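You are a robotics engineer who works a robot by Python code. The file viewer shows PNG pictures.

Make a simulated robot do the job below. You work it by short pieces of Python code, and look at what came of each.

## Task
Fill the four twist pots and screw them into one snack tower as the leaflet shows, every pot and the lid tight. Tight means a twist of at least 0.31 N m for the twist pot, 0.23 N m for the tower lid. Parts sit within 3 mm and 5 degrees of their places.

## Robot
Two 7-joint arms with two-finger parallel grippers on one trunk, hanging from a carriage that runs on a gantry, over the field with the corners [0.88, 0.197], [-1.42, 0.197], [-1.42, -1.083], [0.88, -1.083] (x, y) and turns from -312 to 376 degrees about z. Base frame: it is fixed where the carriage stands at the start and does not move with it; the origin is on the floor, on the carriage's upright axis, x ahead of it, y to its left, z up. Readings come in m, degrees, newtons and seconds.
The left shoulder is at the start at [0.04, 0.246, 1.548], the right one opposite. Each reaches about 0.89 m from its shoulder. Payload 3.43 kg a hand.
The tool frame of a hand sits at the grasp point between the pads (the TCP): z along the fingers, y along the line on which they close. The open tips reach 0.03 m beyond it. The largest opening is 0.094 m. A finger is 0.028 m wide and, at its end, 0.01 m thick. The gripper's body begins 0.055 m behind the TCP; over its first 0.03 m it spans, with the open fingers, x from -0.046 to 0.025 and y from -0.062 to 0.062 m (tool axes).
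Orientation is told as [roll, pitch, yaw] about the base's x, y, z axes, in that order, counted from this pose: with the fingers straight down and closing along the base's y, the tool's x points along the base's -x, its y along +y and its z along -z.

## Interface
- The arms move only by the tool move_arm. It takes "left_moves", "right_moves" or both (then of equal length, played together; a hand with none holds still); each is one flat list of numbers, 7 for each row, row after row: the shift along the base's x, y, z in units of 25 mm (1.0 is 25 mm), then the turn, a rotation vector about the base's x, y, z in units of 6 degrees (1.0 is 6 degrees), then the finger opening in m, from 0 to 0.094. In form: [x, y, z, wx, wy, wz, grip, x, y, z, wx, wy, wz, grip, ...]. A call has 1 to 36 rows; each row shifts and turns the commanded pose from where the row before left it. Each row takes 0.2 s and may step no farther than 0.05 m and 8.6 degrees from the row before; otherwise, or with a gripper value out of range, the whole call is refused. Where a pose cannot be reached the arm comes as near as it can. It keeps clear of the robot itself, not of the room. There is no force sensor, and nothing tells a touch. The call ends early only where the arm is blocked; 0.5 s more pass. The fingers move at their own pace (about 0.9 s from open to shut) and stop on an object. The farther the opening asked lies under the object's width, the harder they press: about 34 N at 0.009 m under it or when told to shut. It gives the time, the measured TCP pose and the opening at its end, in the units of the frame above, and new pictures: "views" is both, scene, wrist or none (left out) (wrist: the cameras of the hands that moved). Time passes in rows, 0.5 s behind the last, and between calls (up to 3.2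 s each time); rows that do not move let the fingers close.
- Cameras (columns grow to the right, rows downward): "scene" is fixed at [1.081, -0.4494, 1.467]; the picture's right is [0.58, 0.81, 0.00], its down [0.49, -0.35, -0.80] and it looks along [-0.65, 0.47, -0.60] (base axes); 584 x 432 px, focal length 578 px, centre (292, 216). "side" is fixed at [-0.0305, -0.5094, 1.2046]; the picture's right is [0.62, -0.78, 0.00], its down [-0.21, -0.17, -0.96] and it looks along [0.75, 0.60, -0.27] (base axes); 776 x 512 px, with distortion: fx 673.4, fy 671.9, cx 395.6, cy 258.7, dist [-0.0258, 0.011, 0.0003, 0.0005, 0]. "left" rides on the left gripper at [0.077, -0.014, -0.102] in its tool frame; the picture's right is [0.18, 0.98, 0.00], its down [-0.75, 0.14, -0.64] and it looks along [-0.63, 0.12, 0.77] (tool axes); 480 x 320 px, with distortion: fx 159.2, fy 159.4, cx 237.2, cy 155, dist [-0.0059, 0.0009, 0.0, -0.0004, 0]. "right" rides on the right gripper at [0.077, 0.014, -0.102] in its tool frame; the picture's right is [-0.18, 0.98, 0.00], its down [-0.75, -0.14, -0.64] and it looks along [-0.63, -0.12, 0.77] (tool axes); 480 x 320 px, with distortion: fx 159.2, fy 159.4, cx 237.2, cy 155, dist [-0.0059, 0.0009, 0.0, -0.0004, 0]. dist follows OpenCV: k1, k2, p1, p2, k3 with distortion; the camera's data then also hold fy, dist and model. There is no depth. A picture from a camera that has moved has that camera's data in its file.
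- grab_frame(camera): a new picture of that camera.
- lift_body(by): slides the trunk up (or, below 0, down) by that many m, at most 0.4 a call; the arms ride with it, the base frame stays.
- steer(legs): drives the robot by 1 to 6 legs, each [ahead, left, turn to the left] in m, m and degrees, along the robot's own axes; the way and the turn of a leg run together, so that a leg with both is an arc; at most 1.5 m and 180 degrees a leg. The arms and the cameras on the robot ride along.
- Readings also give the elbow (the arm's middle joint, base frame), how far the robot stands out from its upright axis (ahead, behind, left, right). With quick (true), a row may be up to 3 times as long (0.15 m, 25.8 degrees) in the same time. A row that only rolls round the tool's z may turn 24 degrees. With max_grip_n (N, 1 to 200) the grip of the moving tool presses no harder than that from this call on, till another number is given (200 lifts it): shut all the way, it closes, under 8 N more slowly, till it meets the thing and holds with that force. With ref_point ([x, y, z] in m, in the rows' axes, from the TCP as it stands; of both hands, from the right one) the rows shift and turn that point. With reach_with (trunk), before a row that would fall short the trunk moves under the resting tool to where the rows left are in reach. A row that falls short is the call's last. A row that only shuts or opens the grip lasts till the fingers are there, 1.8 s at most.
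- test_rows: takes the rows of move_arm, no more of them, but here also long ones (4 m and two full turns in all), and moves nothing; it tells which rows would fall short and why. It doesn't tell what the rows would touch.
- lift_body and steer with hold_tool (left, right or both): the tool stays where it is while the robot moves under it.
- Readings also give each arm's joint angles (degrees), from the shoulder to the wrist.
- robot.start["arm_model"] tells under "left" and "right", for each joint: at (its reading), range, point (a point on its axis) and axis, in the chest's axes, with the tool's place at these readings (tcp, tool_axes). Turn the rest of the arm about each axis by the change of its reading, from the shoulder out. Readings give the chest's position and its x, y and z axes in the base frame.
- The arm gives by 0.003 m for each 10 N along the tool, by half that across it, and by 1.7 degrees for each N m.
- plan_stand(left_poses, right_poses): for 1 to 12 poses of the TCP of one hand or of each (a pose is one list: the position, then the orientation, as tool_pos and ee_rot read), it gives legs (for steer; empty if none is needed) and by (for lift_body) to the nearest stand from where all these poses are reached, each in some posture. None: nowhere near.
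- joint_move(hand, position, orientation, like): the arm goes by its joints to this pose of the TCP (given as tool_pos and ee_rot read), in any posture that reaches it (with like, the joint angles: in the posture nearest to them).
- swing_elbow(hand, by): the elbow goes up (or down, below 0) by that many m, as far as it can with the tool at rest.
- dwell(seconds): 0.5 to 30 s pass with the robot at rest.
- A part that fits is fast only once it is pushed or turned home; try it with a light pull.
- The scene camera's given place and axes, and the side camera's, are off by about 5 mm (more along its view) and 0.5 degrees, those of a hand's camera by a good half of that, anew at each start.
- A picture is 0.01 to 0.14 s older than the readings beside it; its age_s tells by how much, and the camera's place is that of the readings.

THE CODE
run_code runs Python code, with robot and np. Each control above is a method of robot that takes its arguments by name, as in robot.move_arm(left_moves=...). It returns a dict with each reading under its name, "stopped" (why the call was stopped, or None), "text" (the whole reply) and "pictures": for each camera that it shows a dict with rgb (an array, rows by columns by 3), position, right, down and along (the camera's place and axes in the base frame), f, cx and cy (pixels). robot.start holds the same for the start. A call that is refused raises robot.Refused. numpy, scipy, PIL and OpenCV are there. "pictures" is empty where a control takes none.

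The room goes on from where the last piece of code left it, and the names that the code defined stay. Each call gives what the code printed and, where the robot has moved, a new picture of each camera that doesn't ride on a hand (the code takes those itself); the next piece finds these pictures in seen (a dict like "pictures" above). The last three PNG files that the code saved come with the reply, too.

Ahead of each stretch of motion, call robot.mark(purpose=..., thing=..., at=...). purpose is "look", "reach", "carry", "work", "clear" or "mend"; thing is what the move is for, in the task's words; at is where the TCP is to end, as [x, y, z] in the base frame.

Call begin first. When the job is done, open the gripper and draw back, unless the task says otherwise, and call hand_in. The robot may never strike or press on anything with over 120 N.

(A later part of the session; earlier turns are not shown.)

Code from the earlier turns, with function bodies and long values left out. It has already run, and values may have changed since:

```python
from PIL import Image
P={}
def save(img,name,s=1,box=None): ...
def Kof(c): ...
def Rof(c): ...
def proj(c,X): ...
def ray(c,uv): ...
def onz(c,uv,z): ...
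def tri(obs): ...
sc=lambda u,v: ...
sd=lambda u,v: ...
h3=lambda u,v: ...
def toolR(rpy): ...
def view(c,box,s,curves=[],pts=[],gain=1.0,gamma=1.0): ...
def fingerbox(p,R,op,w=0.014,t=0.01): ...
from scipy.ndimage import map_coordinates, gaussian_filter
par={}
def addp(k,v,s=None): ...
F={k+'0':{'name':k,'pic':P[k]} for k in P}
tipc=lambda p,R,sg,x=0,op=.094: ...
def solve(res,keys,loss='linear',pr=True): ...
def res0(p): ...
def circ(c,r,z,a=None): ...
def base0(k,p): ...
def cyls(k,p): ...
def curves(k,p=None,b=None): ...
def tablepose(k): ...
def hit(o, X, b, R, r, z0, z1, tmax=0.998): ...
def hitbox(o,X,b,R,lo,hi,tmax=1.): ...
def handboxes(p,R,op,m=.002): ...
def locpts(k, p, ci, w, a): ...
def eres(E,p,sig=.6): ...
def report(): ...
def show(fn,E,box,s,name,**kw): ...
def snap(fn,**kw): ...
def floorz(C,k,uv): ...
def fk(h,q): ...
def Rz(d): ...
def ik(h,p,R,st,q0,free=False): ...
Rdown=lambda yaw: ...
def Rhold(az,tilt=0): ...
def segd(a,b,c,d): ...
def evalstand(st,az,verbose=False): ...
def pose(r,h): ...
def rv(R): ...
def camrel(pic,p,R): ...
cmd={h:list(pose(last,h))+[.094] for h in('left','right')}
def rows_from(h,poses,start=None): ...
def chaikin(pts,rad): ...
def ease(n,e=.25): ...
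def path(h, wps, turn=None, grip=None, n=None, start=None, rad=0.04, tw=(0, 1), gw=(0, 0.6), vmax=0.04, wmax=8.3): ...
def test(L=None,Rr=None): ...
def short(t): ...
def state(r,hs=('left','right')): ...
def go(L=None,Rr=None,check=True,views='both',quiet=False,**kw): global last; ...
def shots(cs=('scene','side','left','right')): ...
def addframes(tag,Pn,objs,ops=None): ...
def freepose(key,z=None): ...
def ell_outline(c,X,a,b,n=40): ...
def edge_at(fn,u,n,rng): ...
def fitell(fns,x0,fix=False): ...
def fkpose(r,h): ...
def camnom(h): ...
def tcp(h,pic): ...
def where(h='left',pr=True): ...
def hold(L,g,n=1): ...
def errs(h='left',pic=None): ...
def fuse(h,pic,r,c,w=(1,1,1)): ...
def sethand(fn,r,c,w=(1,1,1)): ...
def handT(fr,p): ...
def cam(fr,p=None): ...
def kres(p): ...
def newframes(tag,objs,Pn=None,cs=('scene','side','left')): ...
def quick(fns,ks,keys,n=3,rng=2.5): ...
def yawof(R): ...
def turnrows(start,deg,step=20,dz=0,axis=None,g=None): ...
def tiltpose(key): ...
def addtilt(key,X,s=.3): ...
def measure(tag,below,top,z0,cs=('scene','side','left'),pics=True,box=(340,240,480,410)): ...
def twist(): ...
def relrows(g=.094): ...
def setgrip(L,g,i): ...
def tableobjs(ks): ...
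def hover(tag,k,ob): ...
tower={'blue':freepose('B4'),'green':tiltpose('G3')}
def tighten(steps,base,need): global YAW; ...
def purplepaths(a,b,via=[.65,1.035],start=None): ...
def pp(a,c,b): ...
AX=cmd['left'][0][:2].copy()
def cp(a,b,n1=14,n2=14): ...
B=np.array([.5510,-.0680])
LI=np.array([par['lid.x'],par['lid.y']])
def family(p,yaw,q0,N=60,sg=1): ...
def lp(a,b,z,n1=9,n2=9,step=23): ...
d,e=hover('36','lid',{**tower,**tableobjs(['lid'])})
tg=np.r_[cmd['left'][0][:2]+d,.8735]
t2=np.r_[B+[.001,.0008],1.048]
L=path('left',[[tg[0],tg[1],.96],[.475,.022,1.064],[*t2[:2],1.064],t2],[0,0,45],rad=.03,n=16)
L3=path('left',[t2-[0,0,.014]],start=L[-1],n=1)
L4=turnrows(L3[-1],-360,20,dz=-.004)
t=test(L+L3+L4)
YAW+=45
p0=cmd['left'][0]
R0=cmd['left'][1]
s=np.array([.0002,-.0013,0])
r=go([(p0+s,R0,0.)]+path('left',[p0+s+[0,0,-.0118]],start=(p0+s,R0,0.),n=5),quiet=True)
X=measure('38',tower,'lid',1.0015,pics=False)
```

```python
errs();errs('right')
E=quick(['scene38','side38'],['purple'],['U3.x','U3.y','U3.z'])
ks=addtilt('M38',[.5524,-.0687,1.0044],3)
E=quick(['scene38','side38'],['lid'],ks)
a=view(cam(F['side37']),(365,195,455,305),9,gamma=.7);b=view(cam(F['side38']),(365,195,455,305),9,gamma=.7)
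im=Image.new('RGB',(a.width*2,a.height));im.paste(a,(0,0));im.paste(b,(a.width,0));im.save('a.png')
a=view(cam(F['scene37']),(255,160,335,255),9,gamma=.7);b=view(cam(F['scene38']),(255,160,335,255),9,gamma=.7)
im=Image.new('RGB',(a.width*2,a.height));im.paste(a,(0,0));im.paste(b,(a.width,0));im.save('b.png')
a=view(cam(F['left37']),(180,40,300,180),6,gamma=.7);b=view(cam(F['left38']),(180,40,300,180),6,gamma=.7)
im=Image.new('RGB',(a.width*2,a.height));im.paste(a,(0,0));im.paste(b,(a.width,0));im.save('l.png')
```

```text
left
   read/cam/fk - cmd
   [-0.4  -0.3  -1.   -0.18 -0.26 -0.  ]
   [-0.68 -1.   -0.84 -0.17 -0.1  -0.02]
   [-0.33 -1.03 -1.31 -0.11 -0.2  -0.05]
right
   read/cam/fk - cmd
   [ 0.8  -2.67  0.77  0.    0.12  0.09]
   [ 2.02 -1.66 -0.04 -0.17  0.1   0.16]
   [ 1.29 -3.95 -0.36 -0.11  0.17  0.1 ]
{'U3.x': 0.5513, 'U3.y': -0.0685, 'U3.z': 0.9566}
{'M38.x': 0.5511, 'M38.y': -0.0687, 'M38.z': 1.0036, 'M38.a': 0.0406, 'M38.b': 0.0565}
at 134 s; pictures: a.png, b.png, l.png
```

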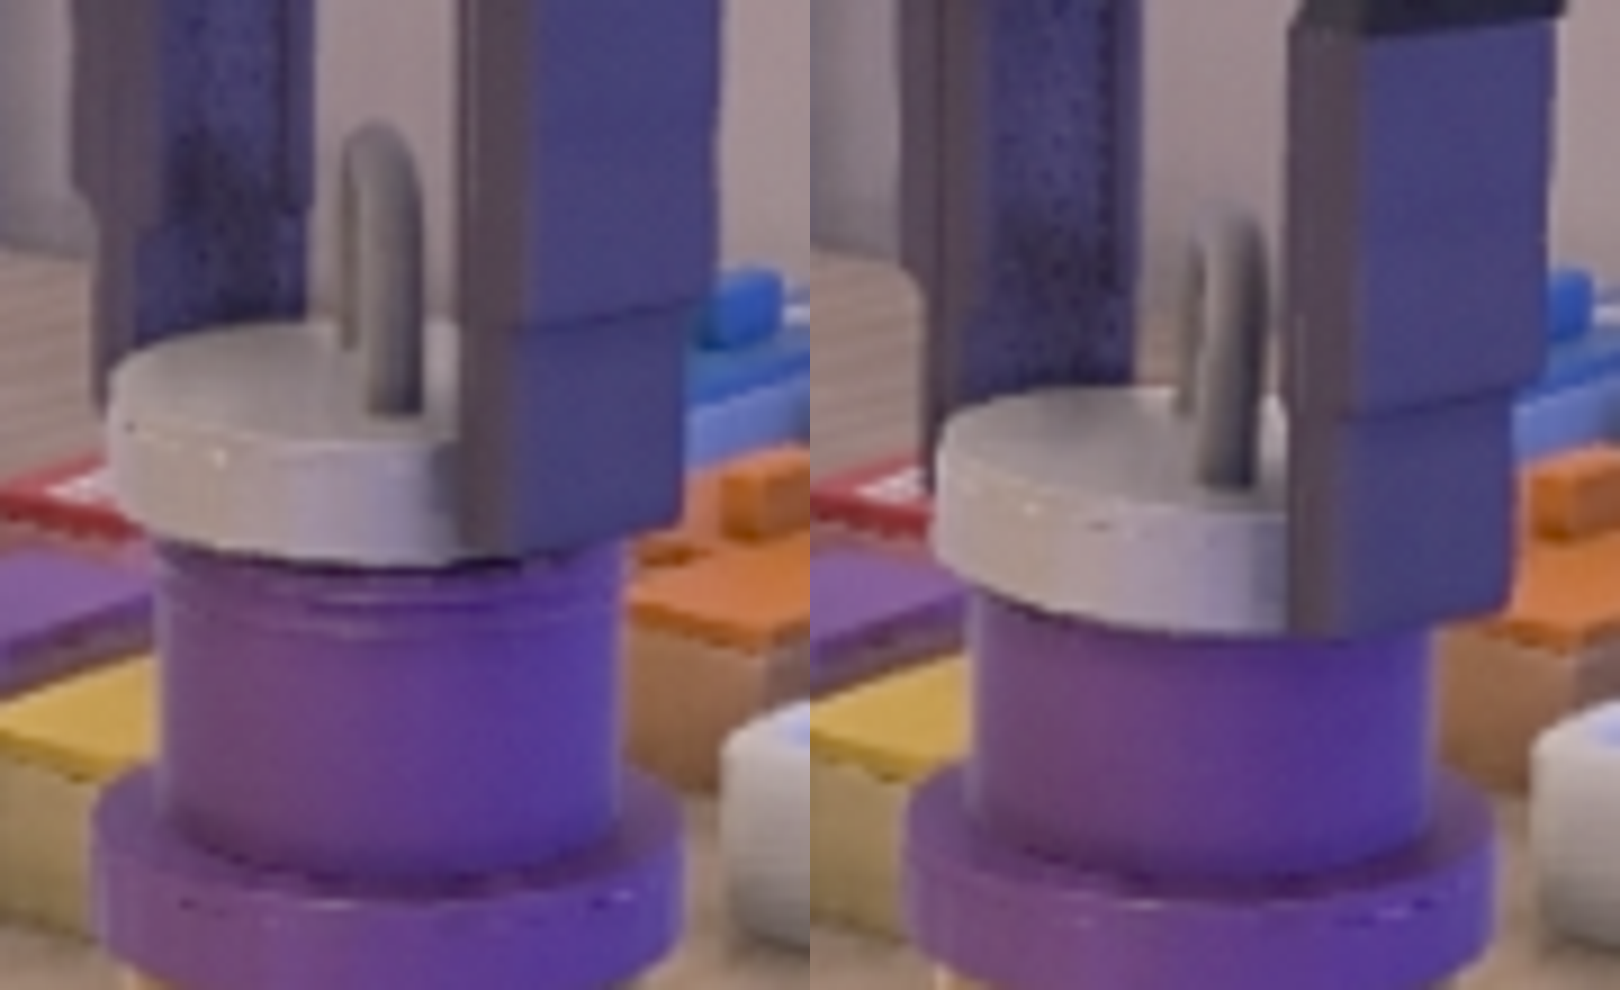

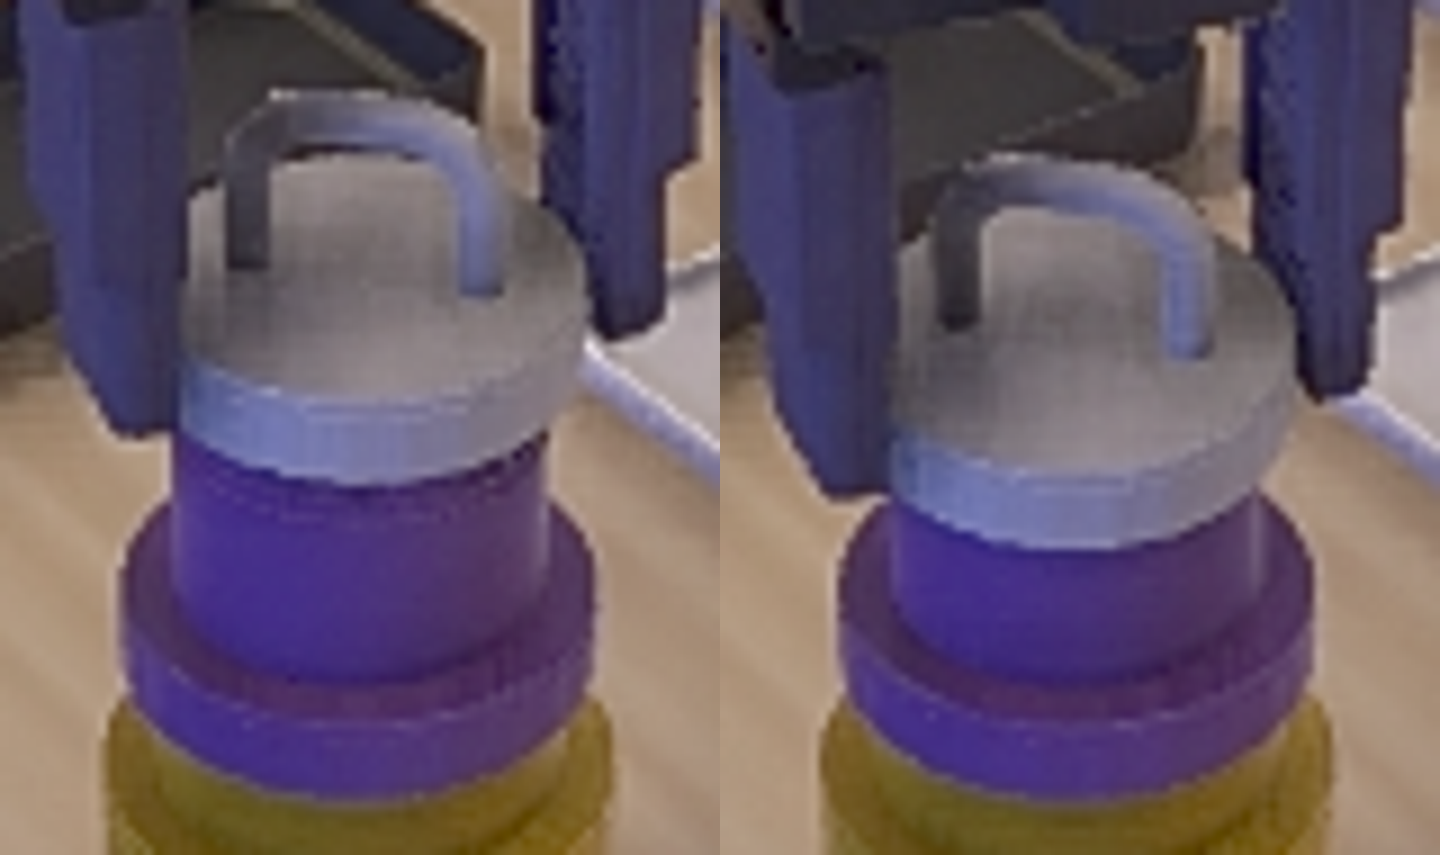

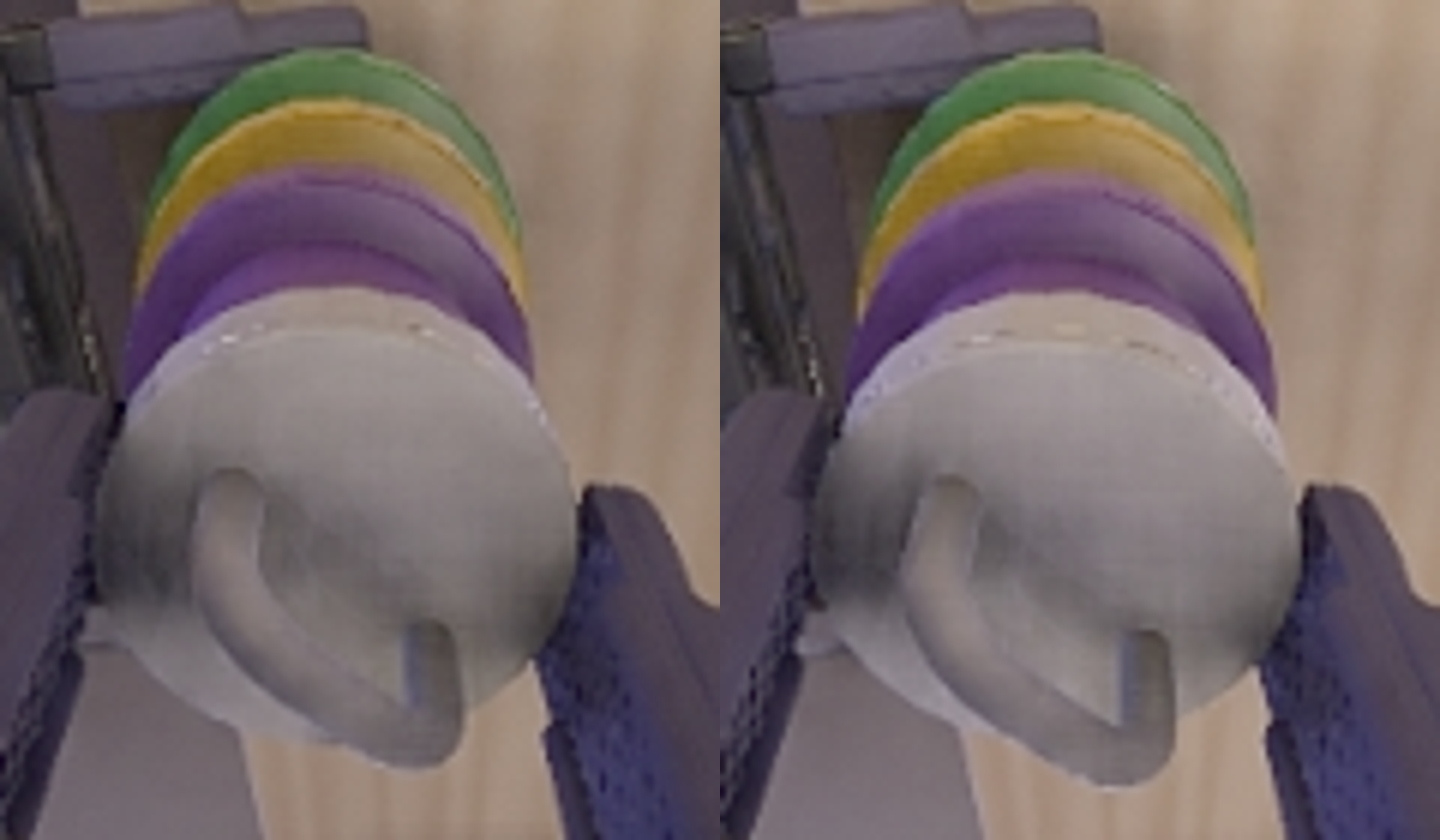

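```python
robot.mark(purpose='mend',thing='tower lid',at=[float(v) for v in cmd['left'][0]])
r=go(relrows(.078));errs()
ks=addtilt('M40',[.5511,-.0684,1.0015],3);newframes('40',{**tower,'lid':tiltpose('M40')})
E=quick(['scene40','side40'],['purple'],['U3.x','U3.y','U3.z'])
E=quick(['scene40','side40'],['lid'],ks)
def pair(f1,f2,box,s,name):
    a=view(cam(F[f1]),box,s,gamma=.7);b=view(cam(F[f2]),box,s,gamma=.7)
    im=Image.new('RGB',(a.width*2,a.height));im.paste(a,(0,0));im.paste(b,(a.width,0));im.save(name)
pair('side38','side40',(365,195,455,305),9,'a.png');pair('scene38','scene40',(255,160,335,255),9,'b.png');pair('left38','left40',(180,40,300,180),6,'l.png')
```

```text
t 134.8 stopped None chest [0.29, -0.1427, 1.5036]
left pos [ 0.5506 -0.0704  1.0327] err mm [-1.6 -1.9 -3.5] rot err [-0.18 -0.26 -0.  ] open 0.078 q [69.7, 20.4, -111.6, 117.6, -72.7, -30.1, 170.3]
right pos [ 0.551  -0.0855  0.8621] err mm [ 1.  -2.6  0.7] rot err [-0.2   0.06  0.1 ] open 0.0797 q [20.2, 1.2, -63.9, 19.5, -52.9, 54.0, -28.6]
left
   read/cam/fk - cmd
   [-1.6  -1.9  -3.5  -0.18 -0.26 -0.  ]
   [-2.04 -1.19 -2.22 -0.14 -0.12  0.03]
   [-1.53 -1.36 -2.55 -0.17 -0.08  0.  ]
{'U3.x': 0.5512, 'U3.y': -0.0681, 'U3.z': 0.9565}
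{'M40.x': 0.5511, 'M40.y': -0.0678, 'M40.z': 1.0015, 'M40.a': 0.0051, 'M40.b': 0.003}
at 135 s; pictures: scene, side, a.png, b.png, l.png
```

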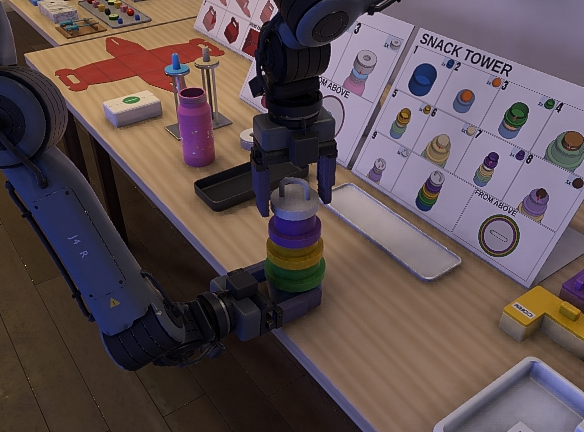

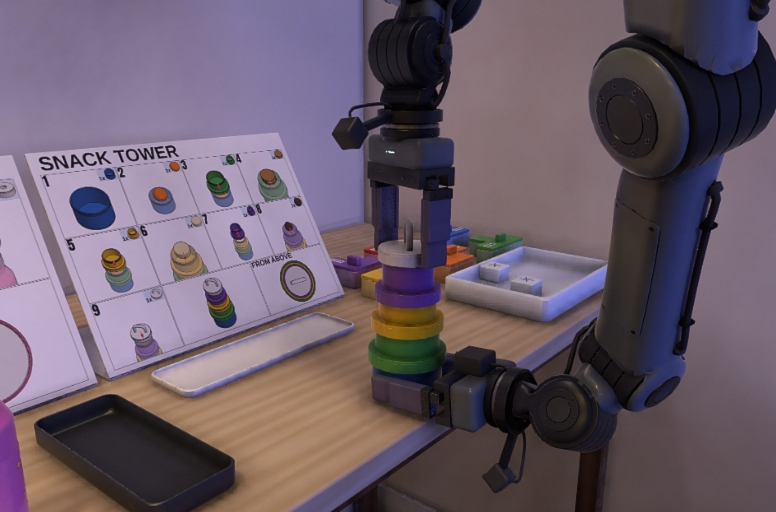

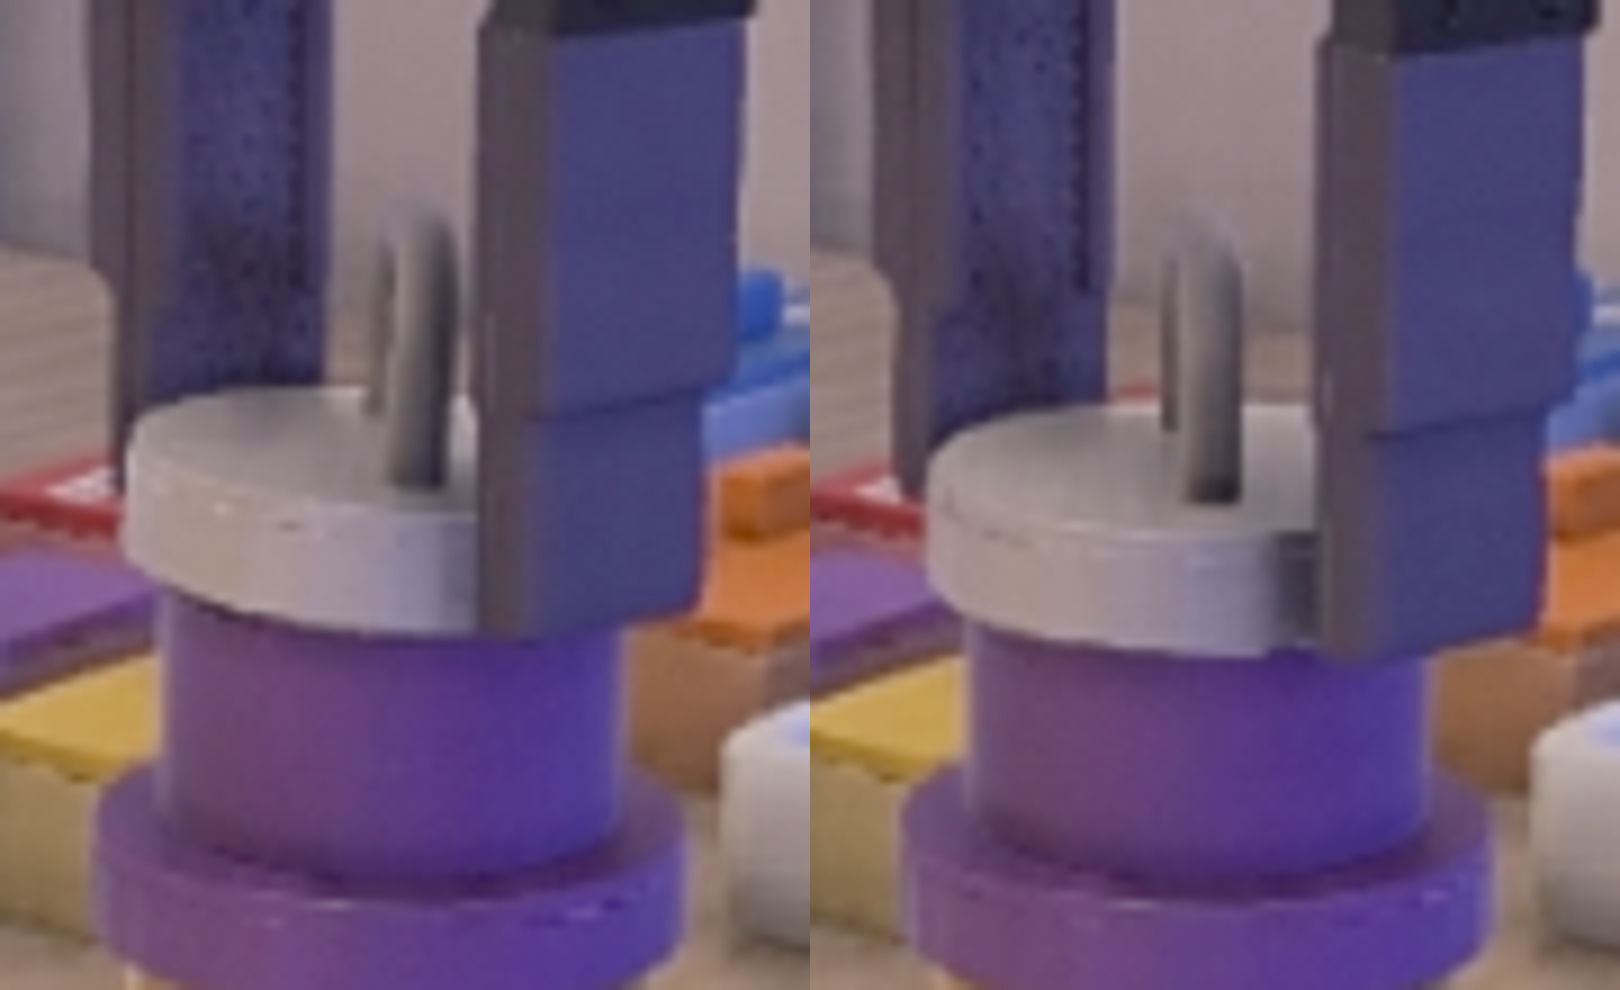

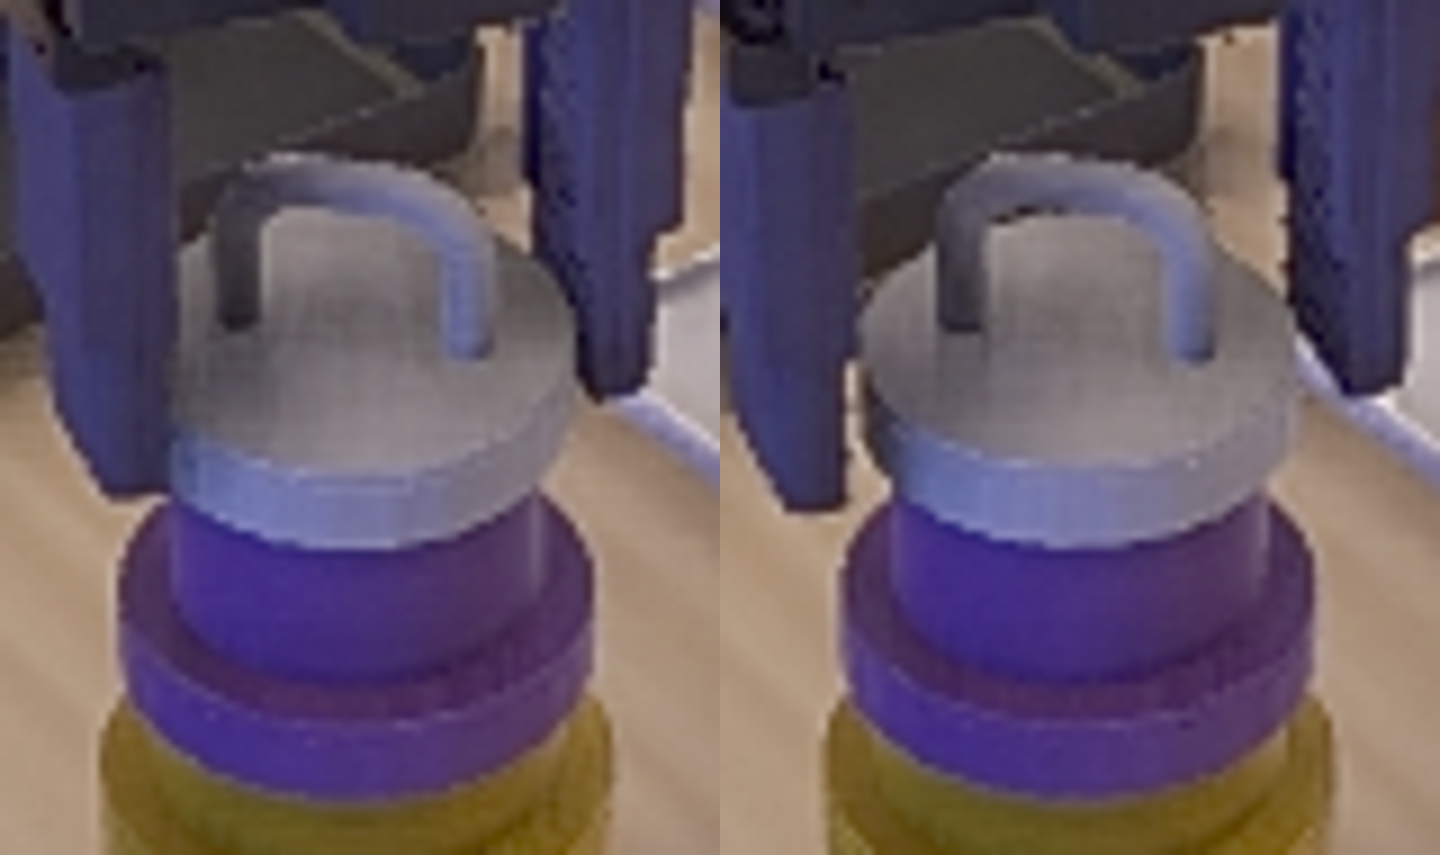

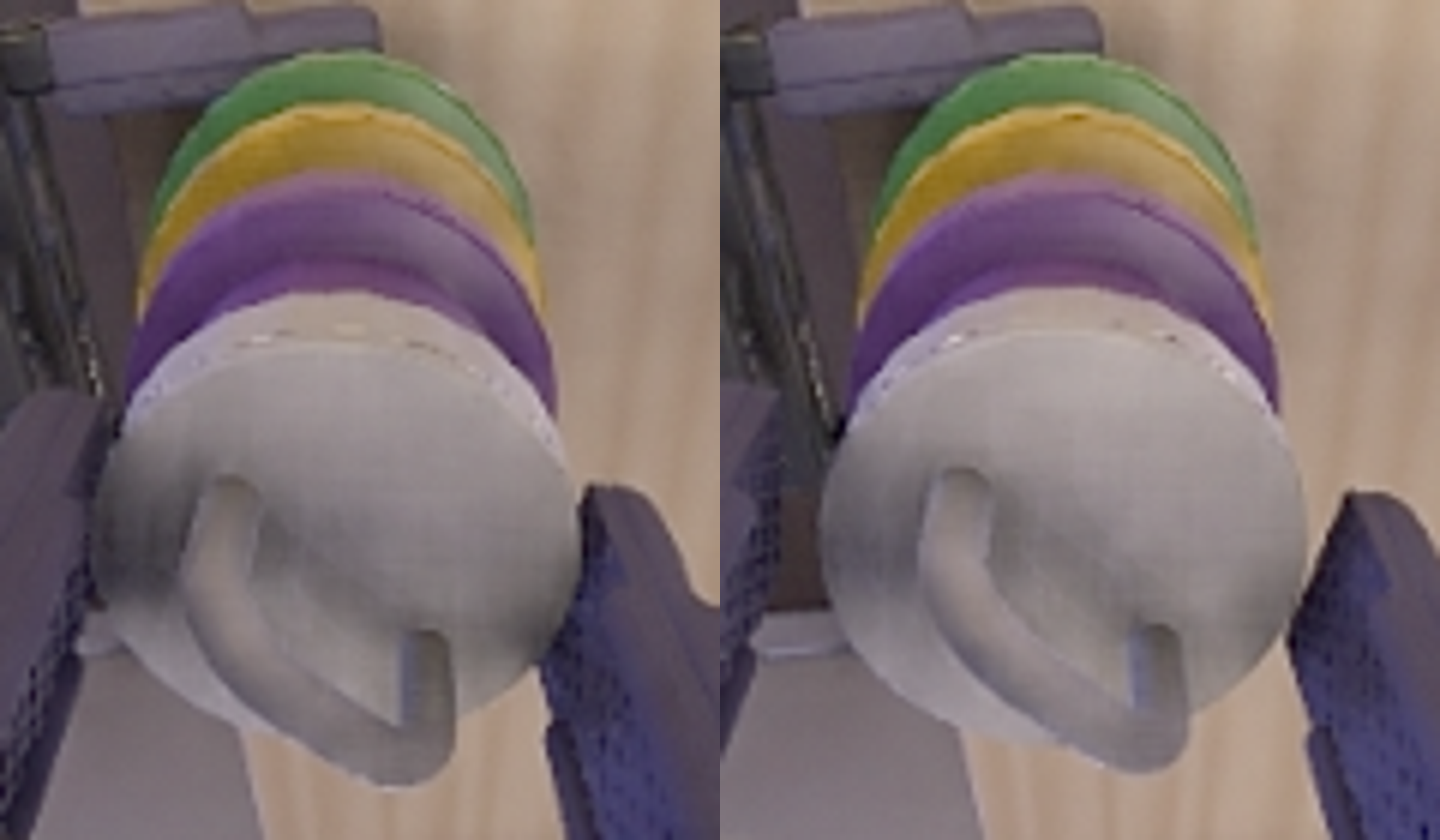

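```python
E=quick(['left40'],['lid','purple'],[f'left40:t{i}' for i in range(3)])
T=handT(F['left40'],par);d=np.array([.5511,-.0680])-T[0][:2];print(T[0],d)
assert np.linalg.norm(d)<.003
tg=cmd['left'][0]+[d[0]*.8,d[1]*.8,-.008]
robot.mark(purpose='mend',thing='tower lid',at=[float(v) for v in tg])
r=go(hold(path('left',[tg],n=2),0.0),quiet=True);t0=twist()
robot.mark(purpose='work',thing='tower lid',at=[.551,-.068,1.022])
AX=cmd['left'][0][:2].copy()
L=turnrows(cmd['left'],-330,15,dz=-.0036,axis=AX)
L=[(p-[0,0,.0008],R,g) for p,R,g in L]
r=go(L);YAW-=330
t=twist();print(r['left_elbow'])
ks=addtilt('M41',[.5511,-.068,.998],3);newframes('41',{**tower,'lid':tiltpose('M41')})
E=quick(['scene41','side41'],['lid'],ks)
pair('side40','side41',(365,195,455,305),9,'a.png');pair('left40','left41',(180,40,300,200),6,'l.png')
```

```text
{'left40:t0': 0.0001, 'left40:t1': 0.0003, 'left40:t2': -0.0004}
[ 0.5511 -0.0692  1.0339] [-0.      0.0012]
yaw lag left [0.3  0.37 0.28] mean 0.32  right [-0.002  0.207  0.107] q7 169.5 open 0.0662 0.0797
t 141.4 stopped None chest [0.2899, -0.1414, 1.4996]
left pos [ 0.5506 -0.0697  1.0232] err mm [-1.6 -2.1 -0.6] rot err [-0.05 -0.22 -0.  ] open 0.0663 q [85.2, 10.0, -130.9, 118.3, -53.9, -22.9, -153.4]
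right pos [ 0.5511 -0.0859  0.8621] err mm [ 1.1 -3.   0.7] rot err [-0.1  -0.05  0.  ] open 0.0797 q [19.6, 1.8, -61.1, 20.7, -55.4, 51.7, -30.9]
yaw lag left [-0.    0.06 -0.08] mean -0.01  right [0.002 0.115 0.031] q7 -153.4 open 0.0663 0.0797
[0.6649, 0.1382, 1.453]
{'M41.x': 0.5511, 'M41.y': -0.068, 'M41.z': 0.998, 'M41.a': 0.0127, 'M41.b': -0.0037}
at 141 s; pictures: scene, side, a.png, l.png
```

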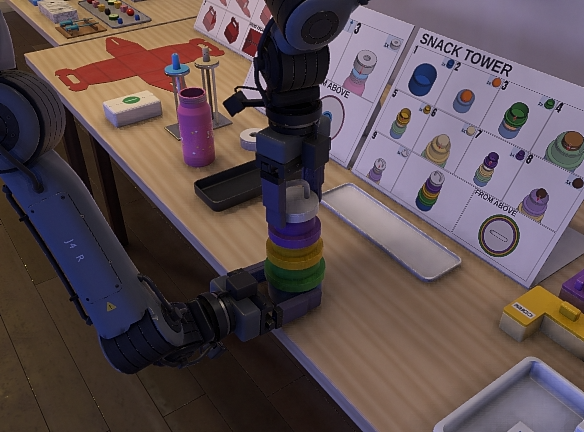

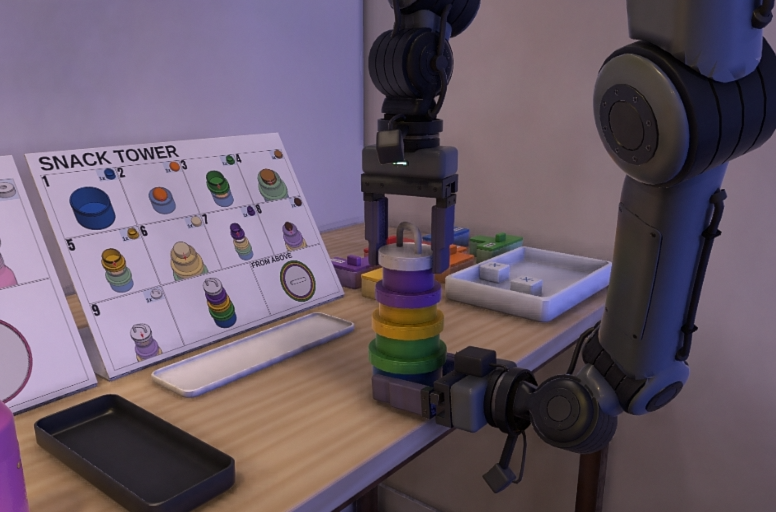

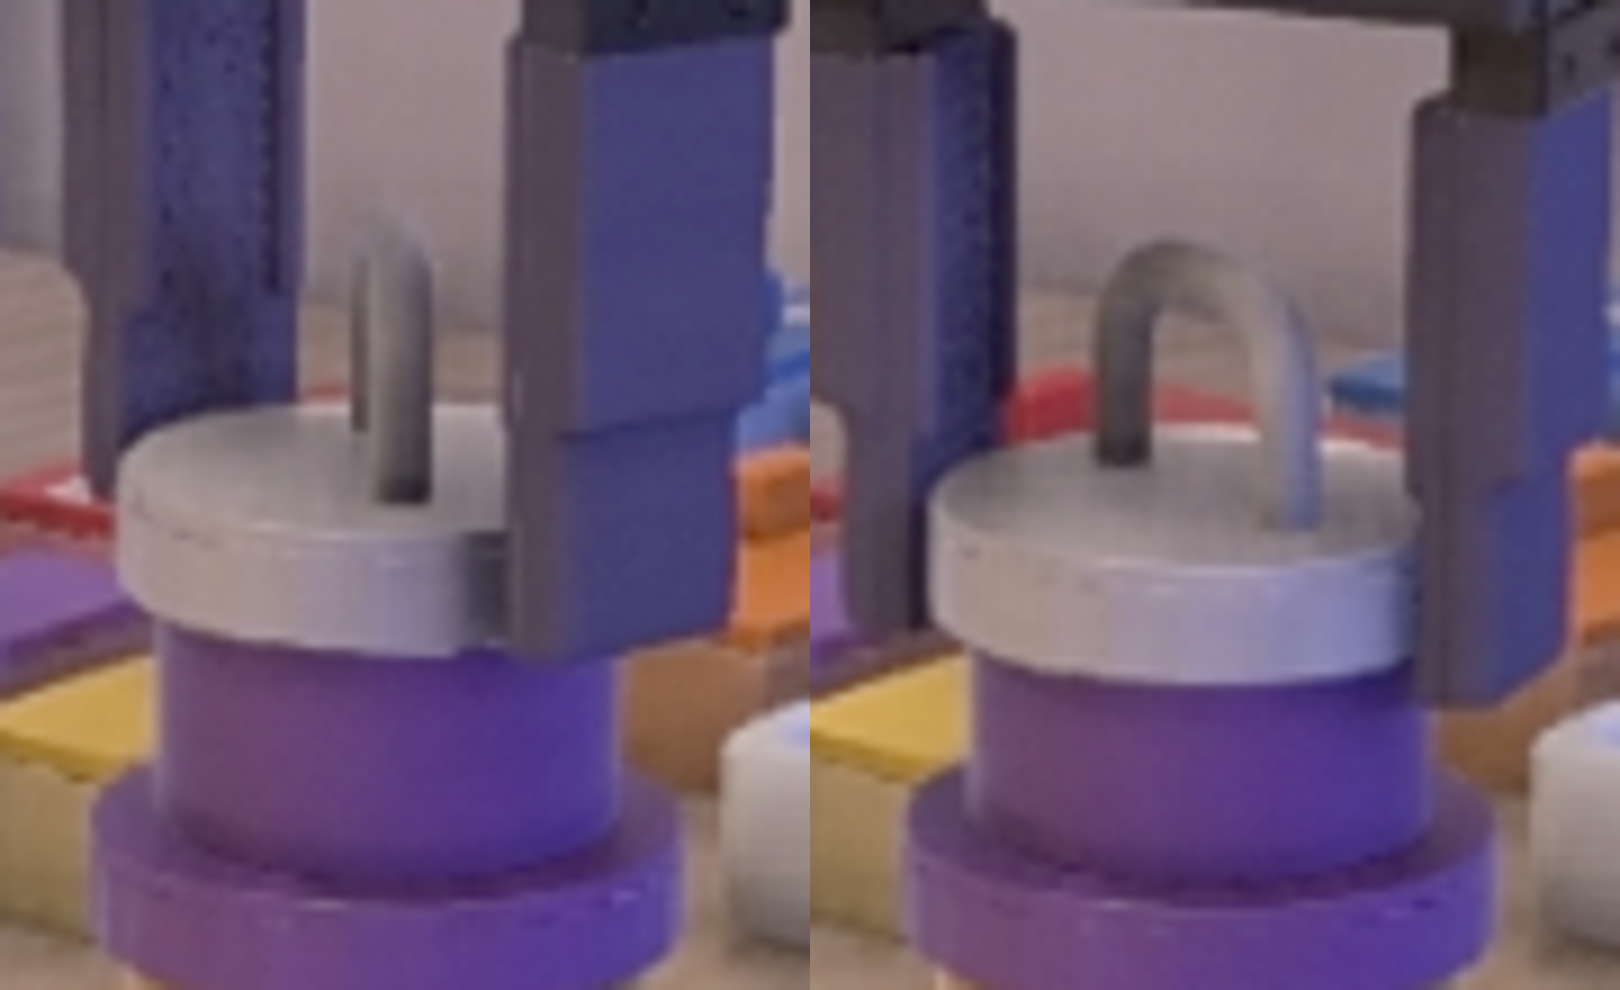

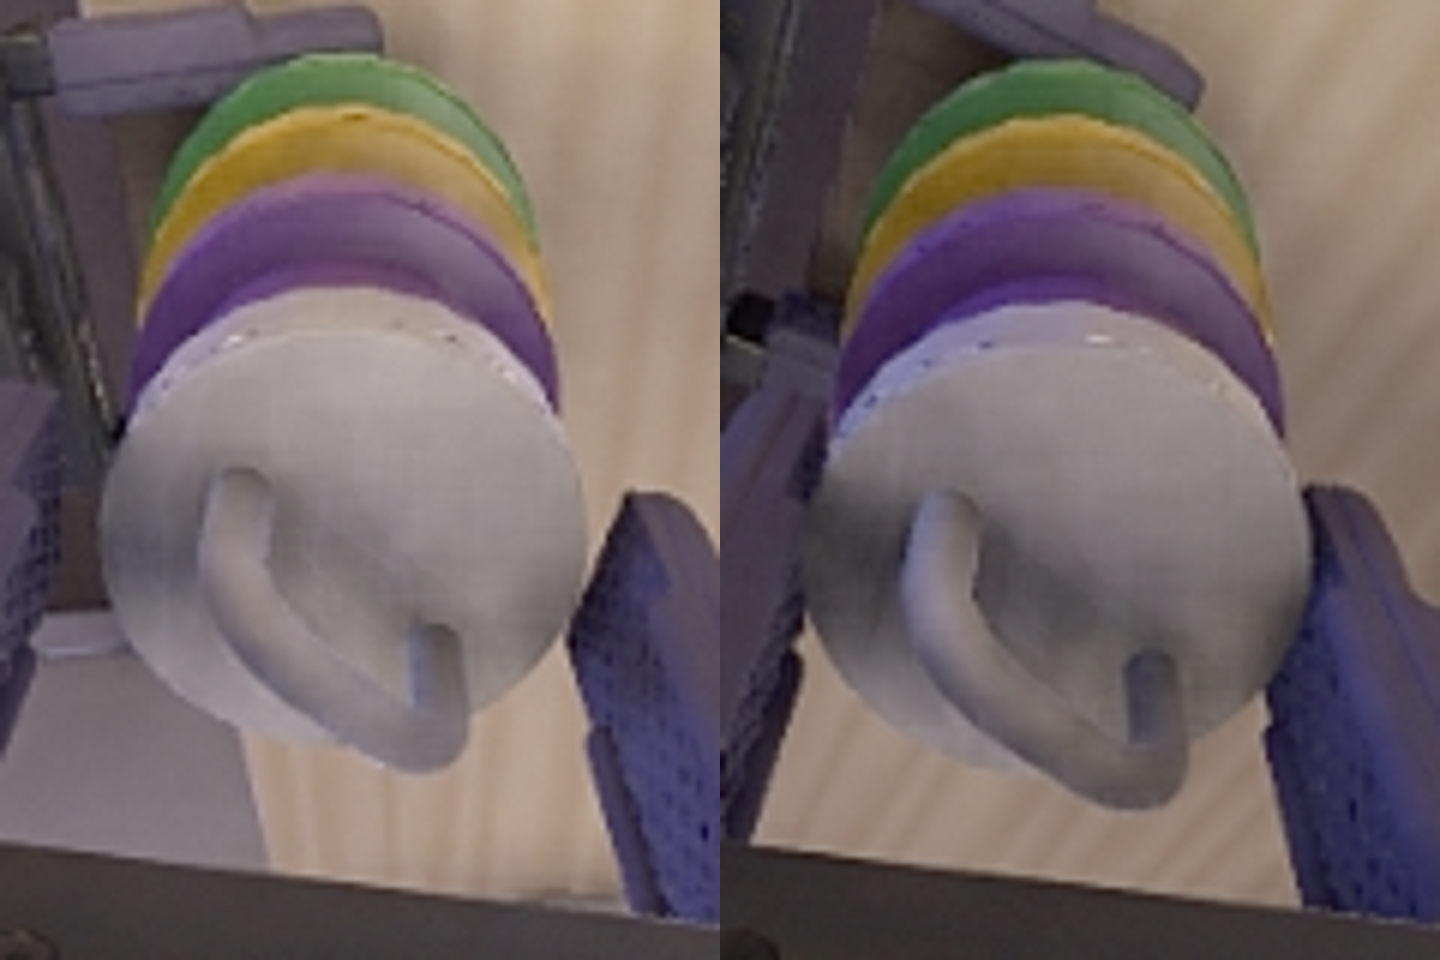

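```python
for a in(31,30,29,28,27,26,24):
    L=turnrows(cmd['left'],-a,6,dz=-.0003,axis=AX);t=test(L)
    if 'every row' in t: break
print(a,t)
r=go(L);YAW-=a
t=twist();print(r['left_elbow'],'twist by holder',(.07-t[1].mean())/1.7)
ks=addtilt('M42',[.5511,-.068,.9975],3);newframes('42',{**tower,'lid':tiltpose('M42')})
E=quick(['scene42','side42'],['lid'],ks)
pair('side41','side42',(365,195,455,305),9,'a.png');pair('left41','left42',(180,40,300,200),6,'l.png')
```

```text
31 every row is in reach
t 143.1 stopped None chest [0.2899, -0.1413, 1.4999]
left pos [ 0.5507 -0.0702  1.0223] err mm [-1.5 -2.6 -1.2] rot err [ 0.39 -0.11  3.2 ] open 0.0665 q [97.9, -5.6, -146.4, 119.4, -34.5, -16.7, -171.8]
right pos [ 0.5513 -0.086   0.8622] err mm [ 1.3 -3.1  0.8] rot err [ 0.  -0.1 -0.6] open 0.0797 q [19.2, 2.0, -60.5, 21.1, -55.0, 51.6, -30.8]
yaw lag left [3.2  3.25 3.2 ] mean 3.22  right [-0.596 -0.576 -0.622] q7 -171.8 open 0.0665 0.0797
[0.6689, 0.0547, 1.5196] twist by holder 0.3929702058524864
{'M42.x': 0.5514, 'M42.y': -0.0687, 'M42.z': 0.9977, 'M42.a': 0.0032, 'M42.b': -0.0013}
at 143 s; pictures: scene, side, a.png, l.png
```

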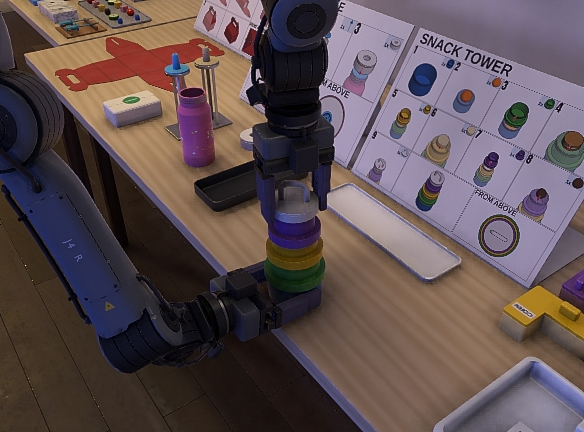

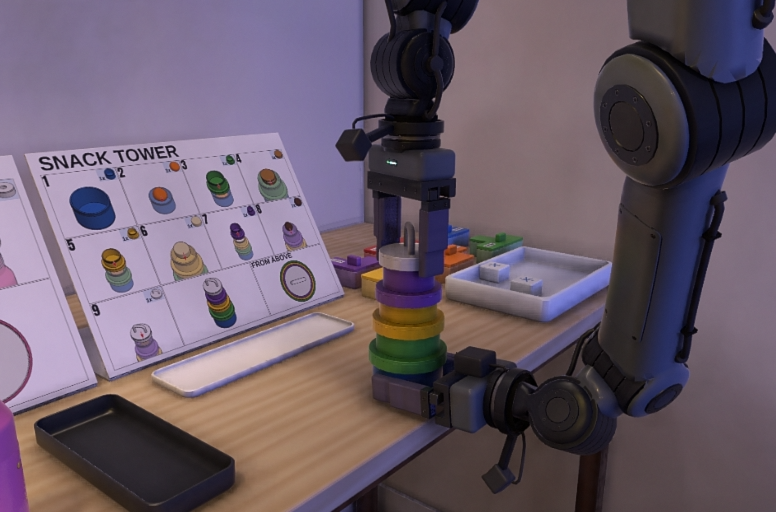

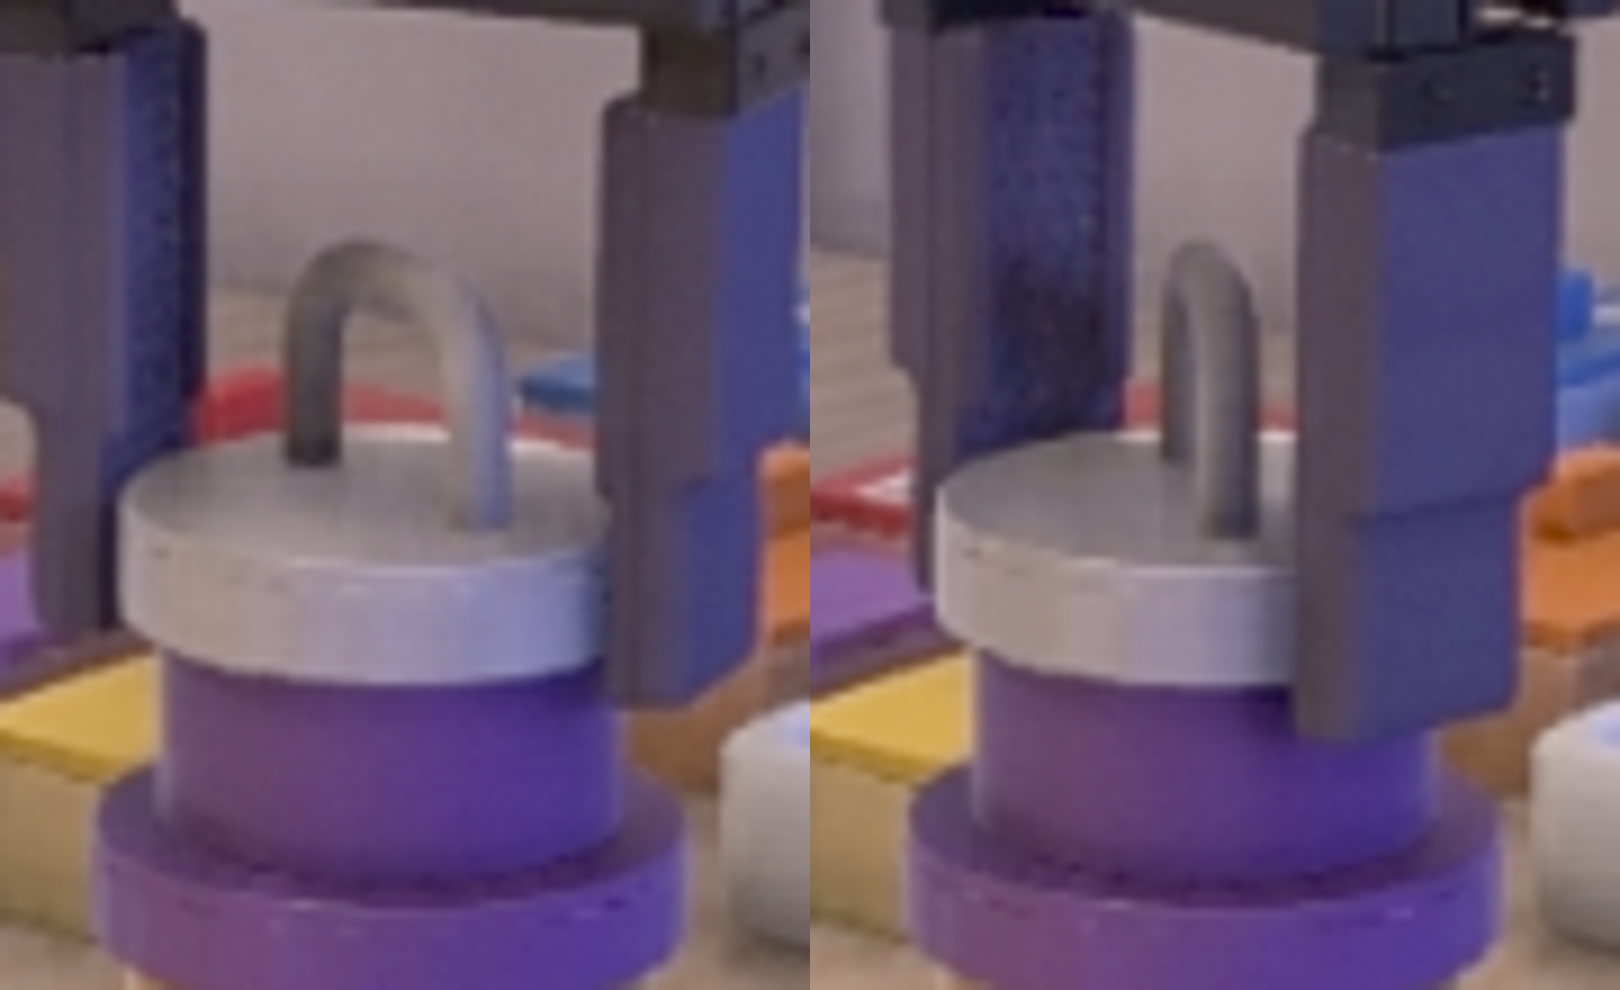

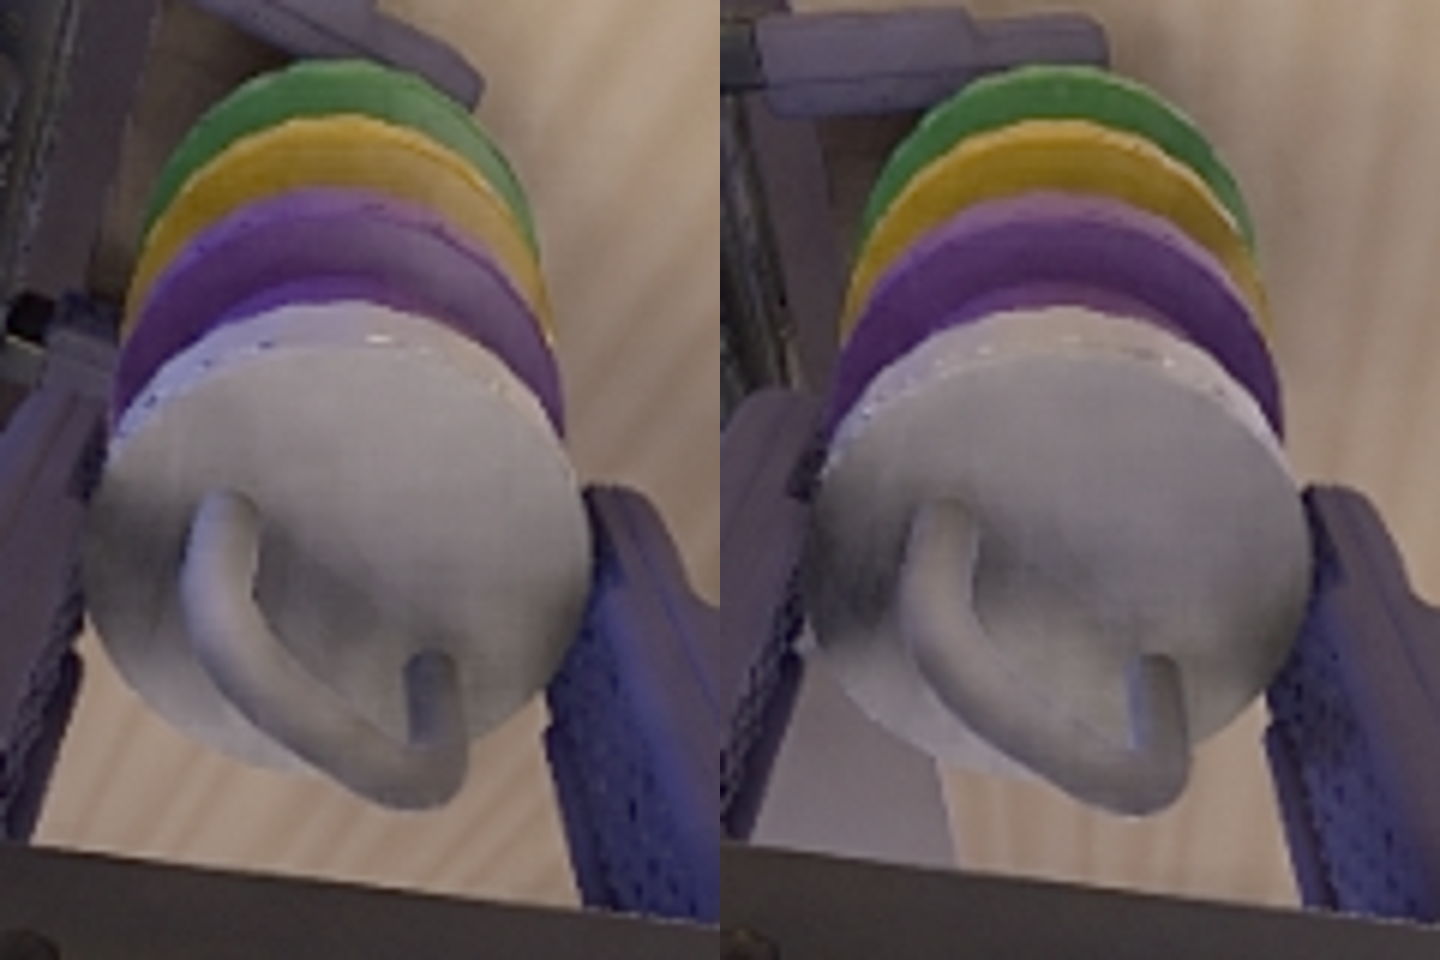

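```python
p0=cmd['left'][0];L0=relrows(.09)
L=path('left',[[p0[0],p0[1],1.105],[.56,.02,1.125]],[0,0,35],start=L0[-1],rad=.02,n=10,tw=(0,.7))
pr,Rr0,_=cmd['right']
Rr=[(pr,Rr0,.094)]*4+path('right',[pr+[0,-.11,.012]],start=(pr,Rr0,.094),n=8)
t=test(L0+L+[L[-1]]*2,[tuple(cmd['right'])]+Rr);print(t);assert 'every row' in t
print([np.round(p,3) for p,R,g in L])
robot.mark(purpose='clear',thing='tower lid and blue twist pot',at=[.56,.02,1.125])
r=go(L0,quiet=True);twist()
r=go(L,Rr)
ks=addtilt('M43',[.5511,-.068,.9975],2);tower['lid']=tiltpose('M43');newframes('43',tower)
E=quick(['scene43','side43'],None,ks+[f'{a}.{n}' for a in('U3','Y3','G3') for n in 'xyzab']+['B4.x','B4.y'])
view(cam(F['side43']),(330,200,490,420),5,gamma=.8).save('a.png')
for c in('scene','side'):
    dd=np.abs(gaussian_filter(F[c+'43']['pic']['rgb'].astype(float),(1,1,0))-gaussian_filter(P[c]['rgb'].astype(float),(1,1,0)))
    Image.fromarray(np.clip(dd*3,0,255).astype(np.uint8)).resize((dd.shape[1]*2,dd.shape[0]*2)).save(f'd_{c}.png')
```

```text
every row is in reach
[array([ 0.552, -0.068,  1.031]), array([ 0.552, -0.068,  1.046]), array([ 0.552, -0.068,  1.066]), array([ 0.552, -0.067,  1.086]), array([ 0.553, -0.06 ,  1.104]), array([ 0.555, -0.041,  1.111]), array([ 0.556, -0.021,  1.116]), array([ 0.558, -0.002,  1.12 ]), array([0.559, 0.013, 1.123]), array([0.56 , 0.02 , 1.125])]
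yaw lag left [2.6  2.72 2.7 ] mean 2.67  right [-0.004  0.028 -0.004] q7 -172.1 open 0.0904 0.0797
t 146.8 stopped None chest [0.2899, -0.1422, 1.5038]
left pos [0.5613 0.0183 1.1234] err mm [ 1.3 -1.7 -1.6] rot err [ 0.13 -0.06  2.5 ] open 0.0904 q [99.6, 30.1, -128.7, 136.5, -59.6, -17.5, -150.5]
right pos [ 0.5489 -0.197   0.8727] err mm [-1.1 -4.1 -0.7] rot err [-0.2   0.12 -0.01] open 0.0934 q [17.5, 14.9, -56.5, 28.9, -67.3, 52.0, -37.9]
{'M43.x': 0.5517, 'M43.y': -0.0676, 'M43.z': 0.9977, 'M43.a': 0.0006, 'M43.b': -0.0021, 'U3.x': 0.5517, 'U3.y': -0.0676, 'U3.z': 0.9565, 'U3.a': 0.0021, 'U3.b': -0.0009, 'Y3.x': 0.5518, 'Y3.y': -0.0677, 'Y3.z': 0.921, 'Y3.a': -0.0001, 'Y3.b': 0.001, 'G3.x': 0.5515, 'G3.y': -0.0677, 'G3.z': 0.8821, 'G3.a': 0.0004, 'G3.b': 0.0, 'B4.x': 0.5517, 'B4.y': -0.0674}
at 147 s; pictures: scene, side, a.png, d_scene.png, d_side.png
```

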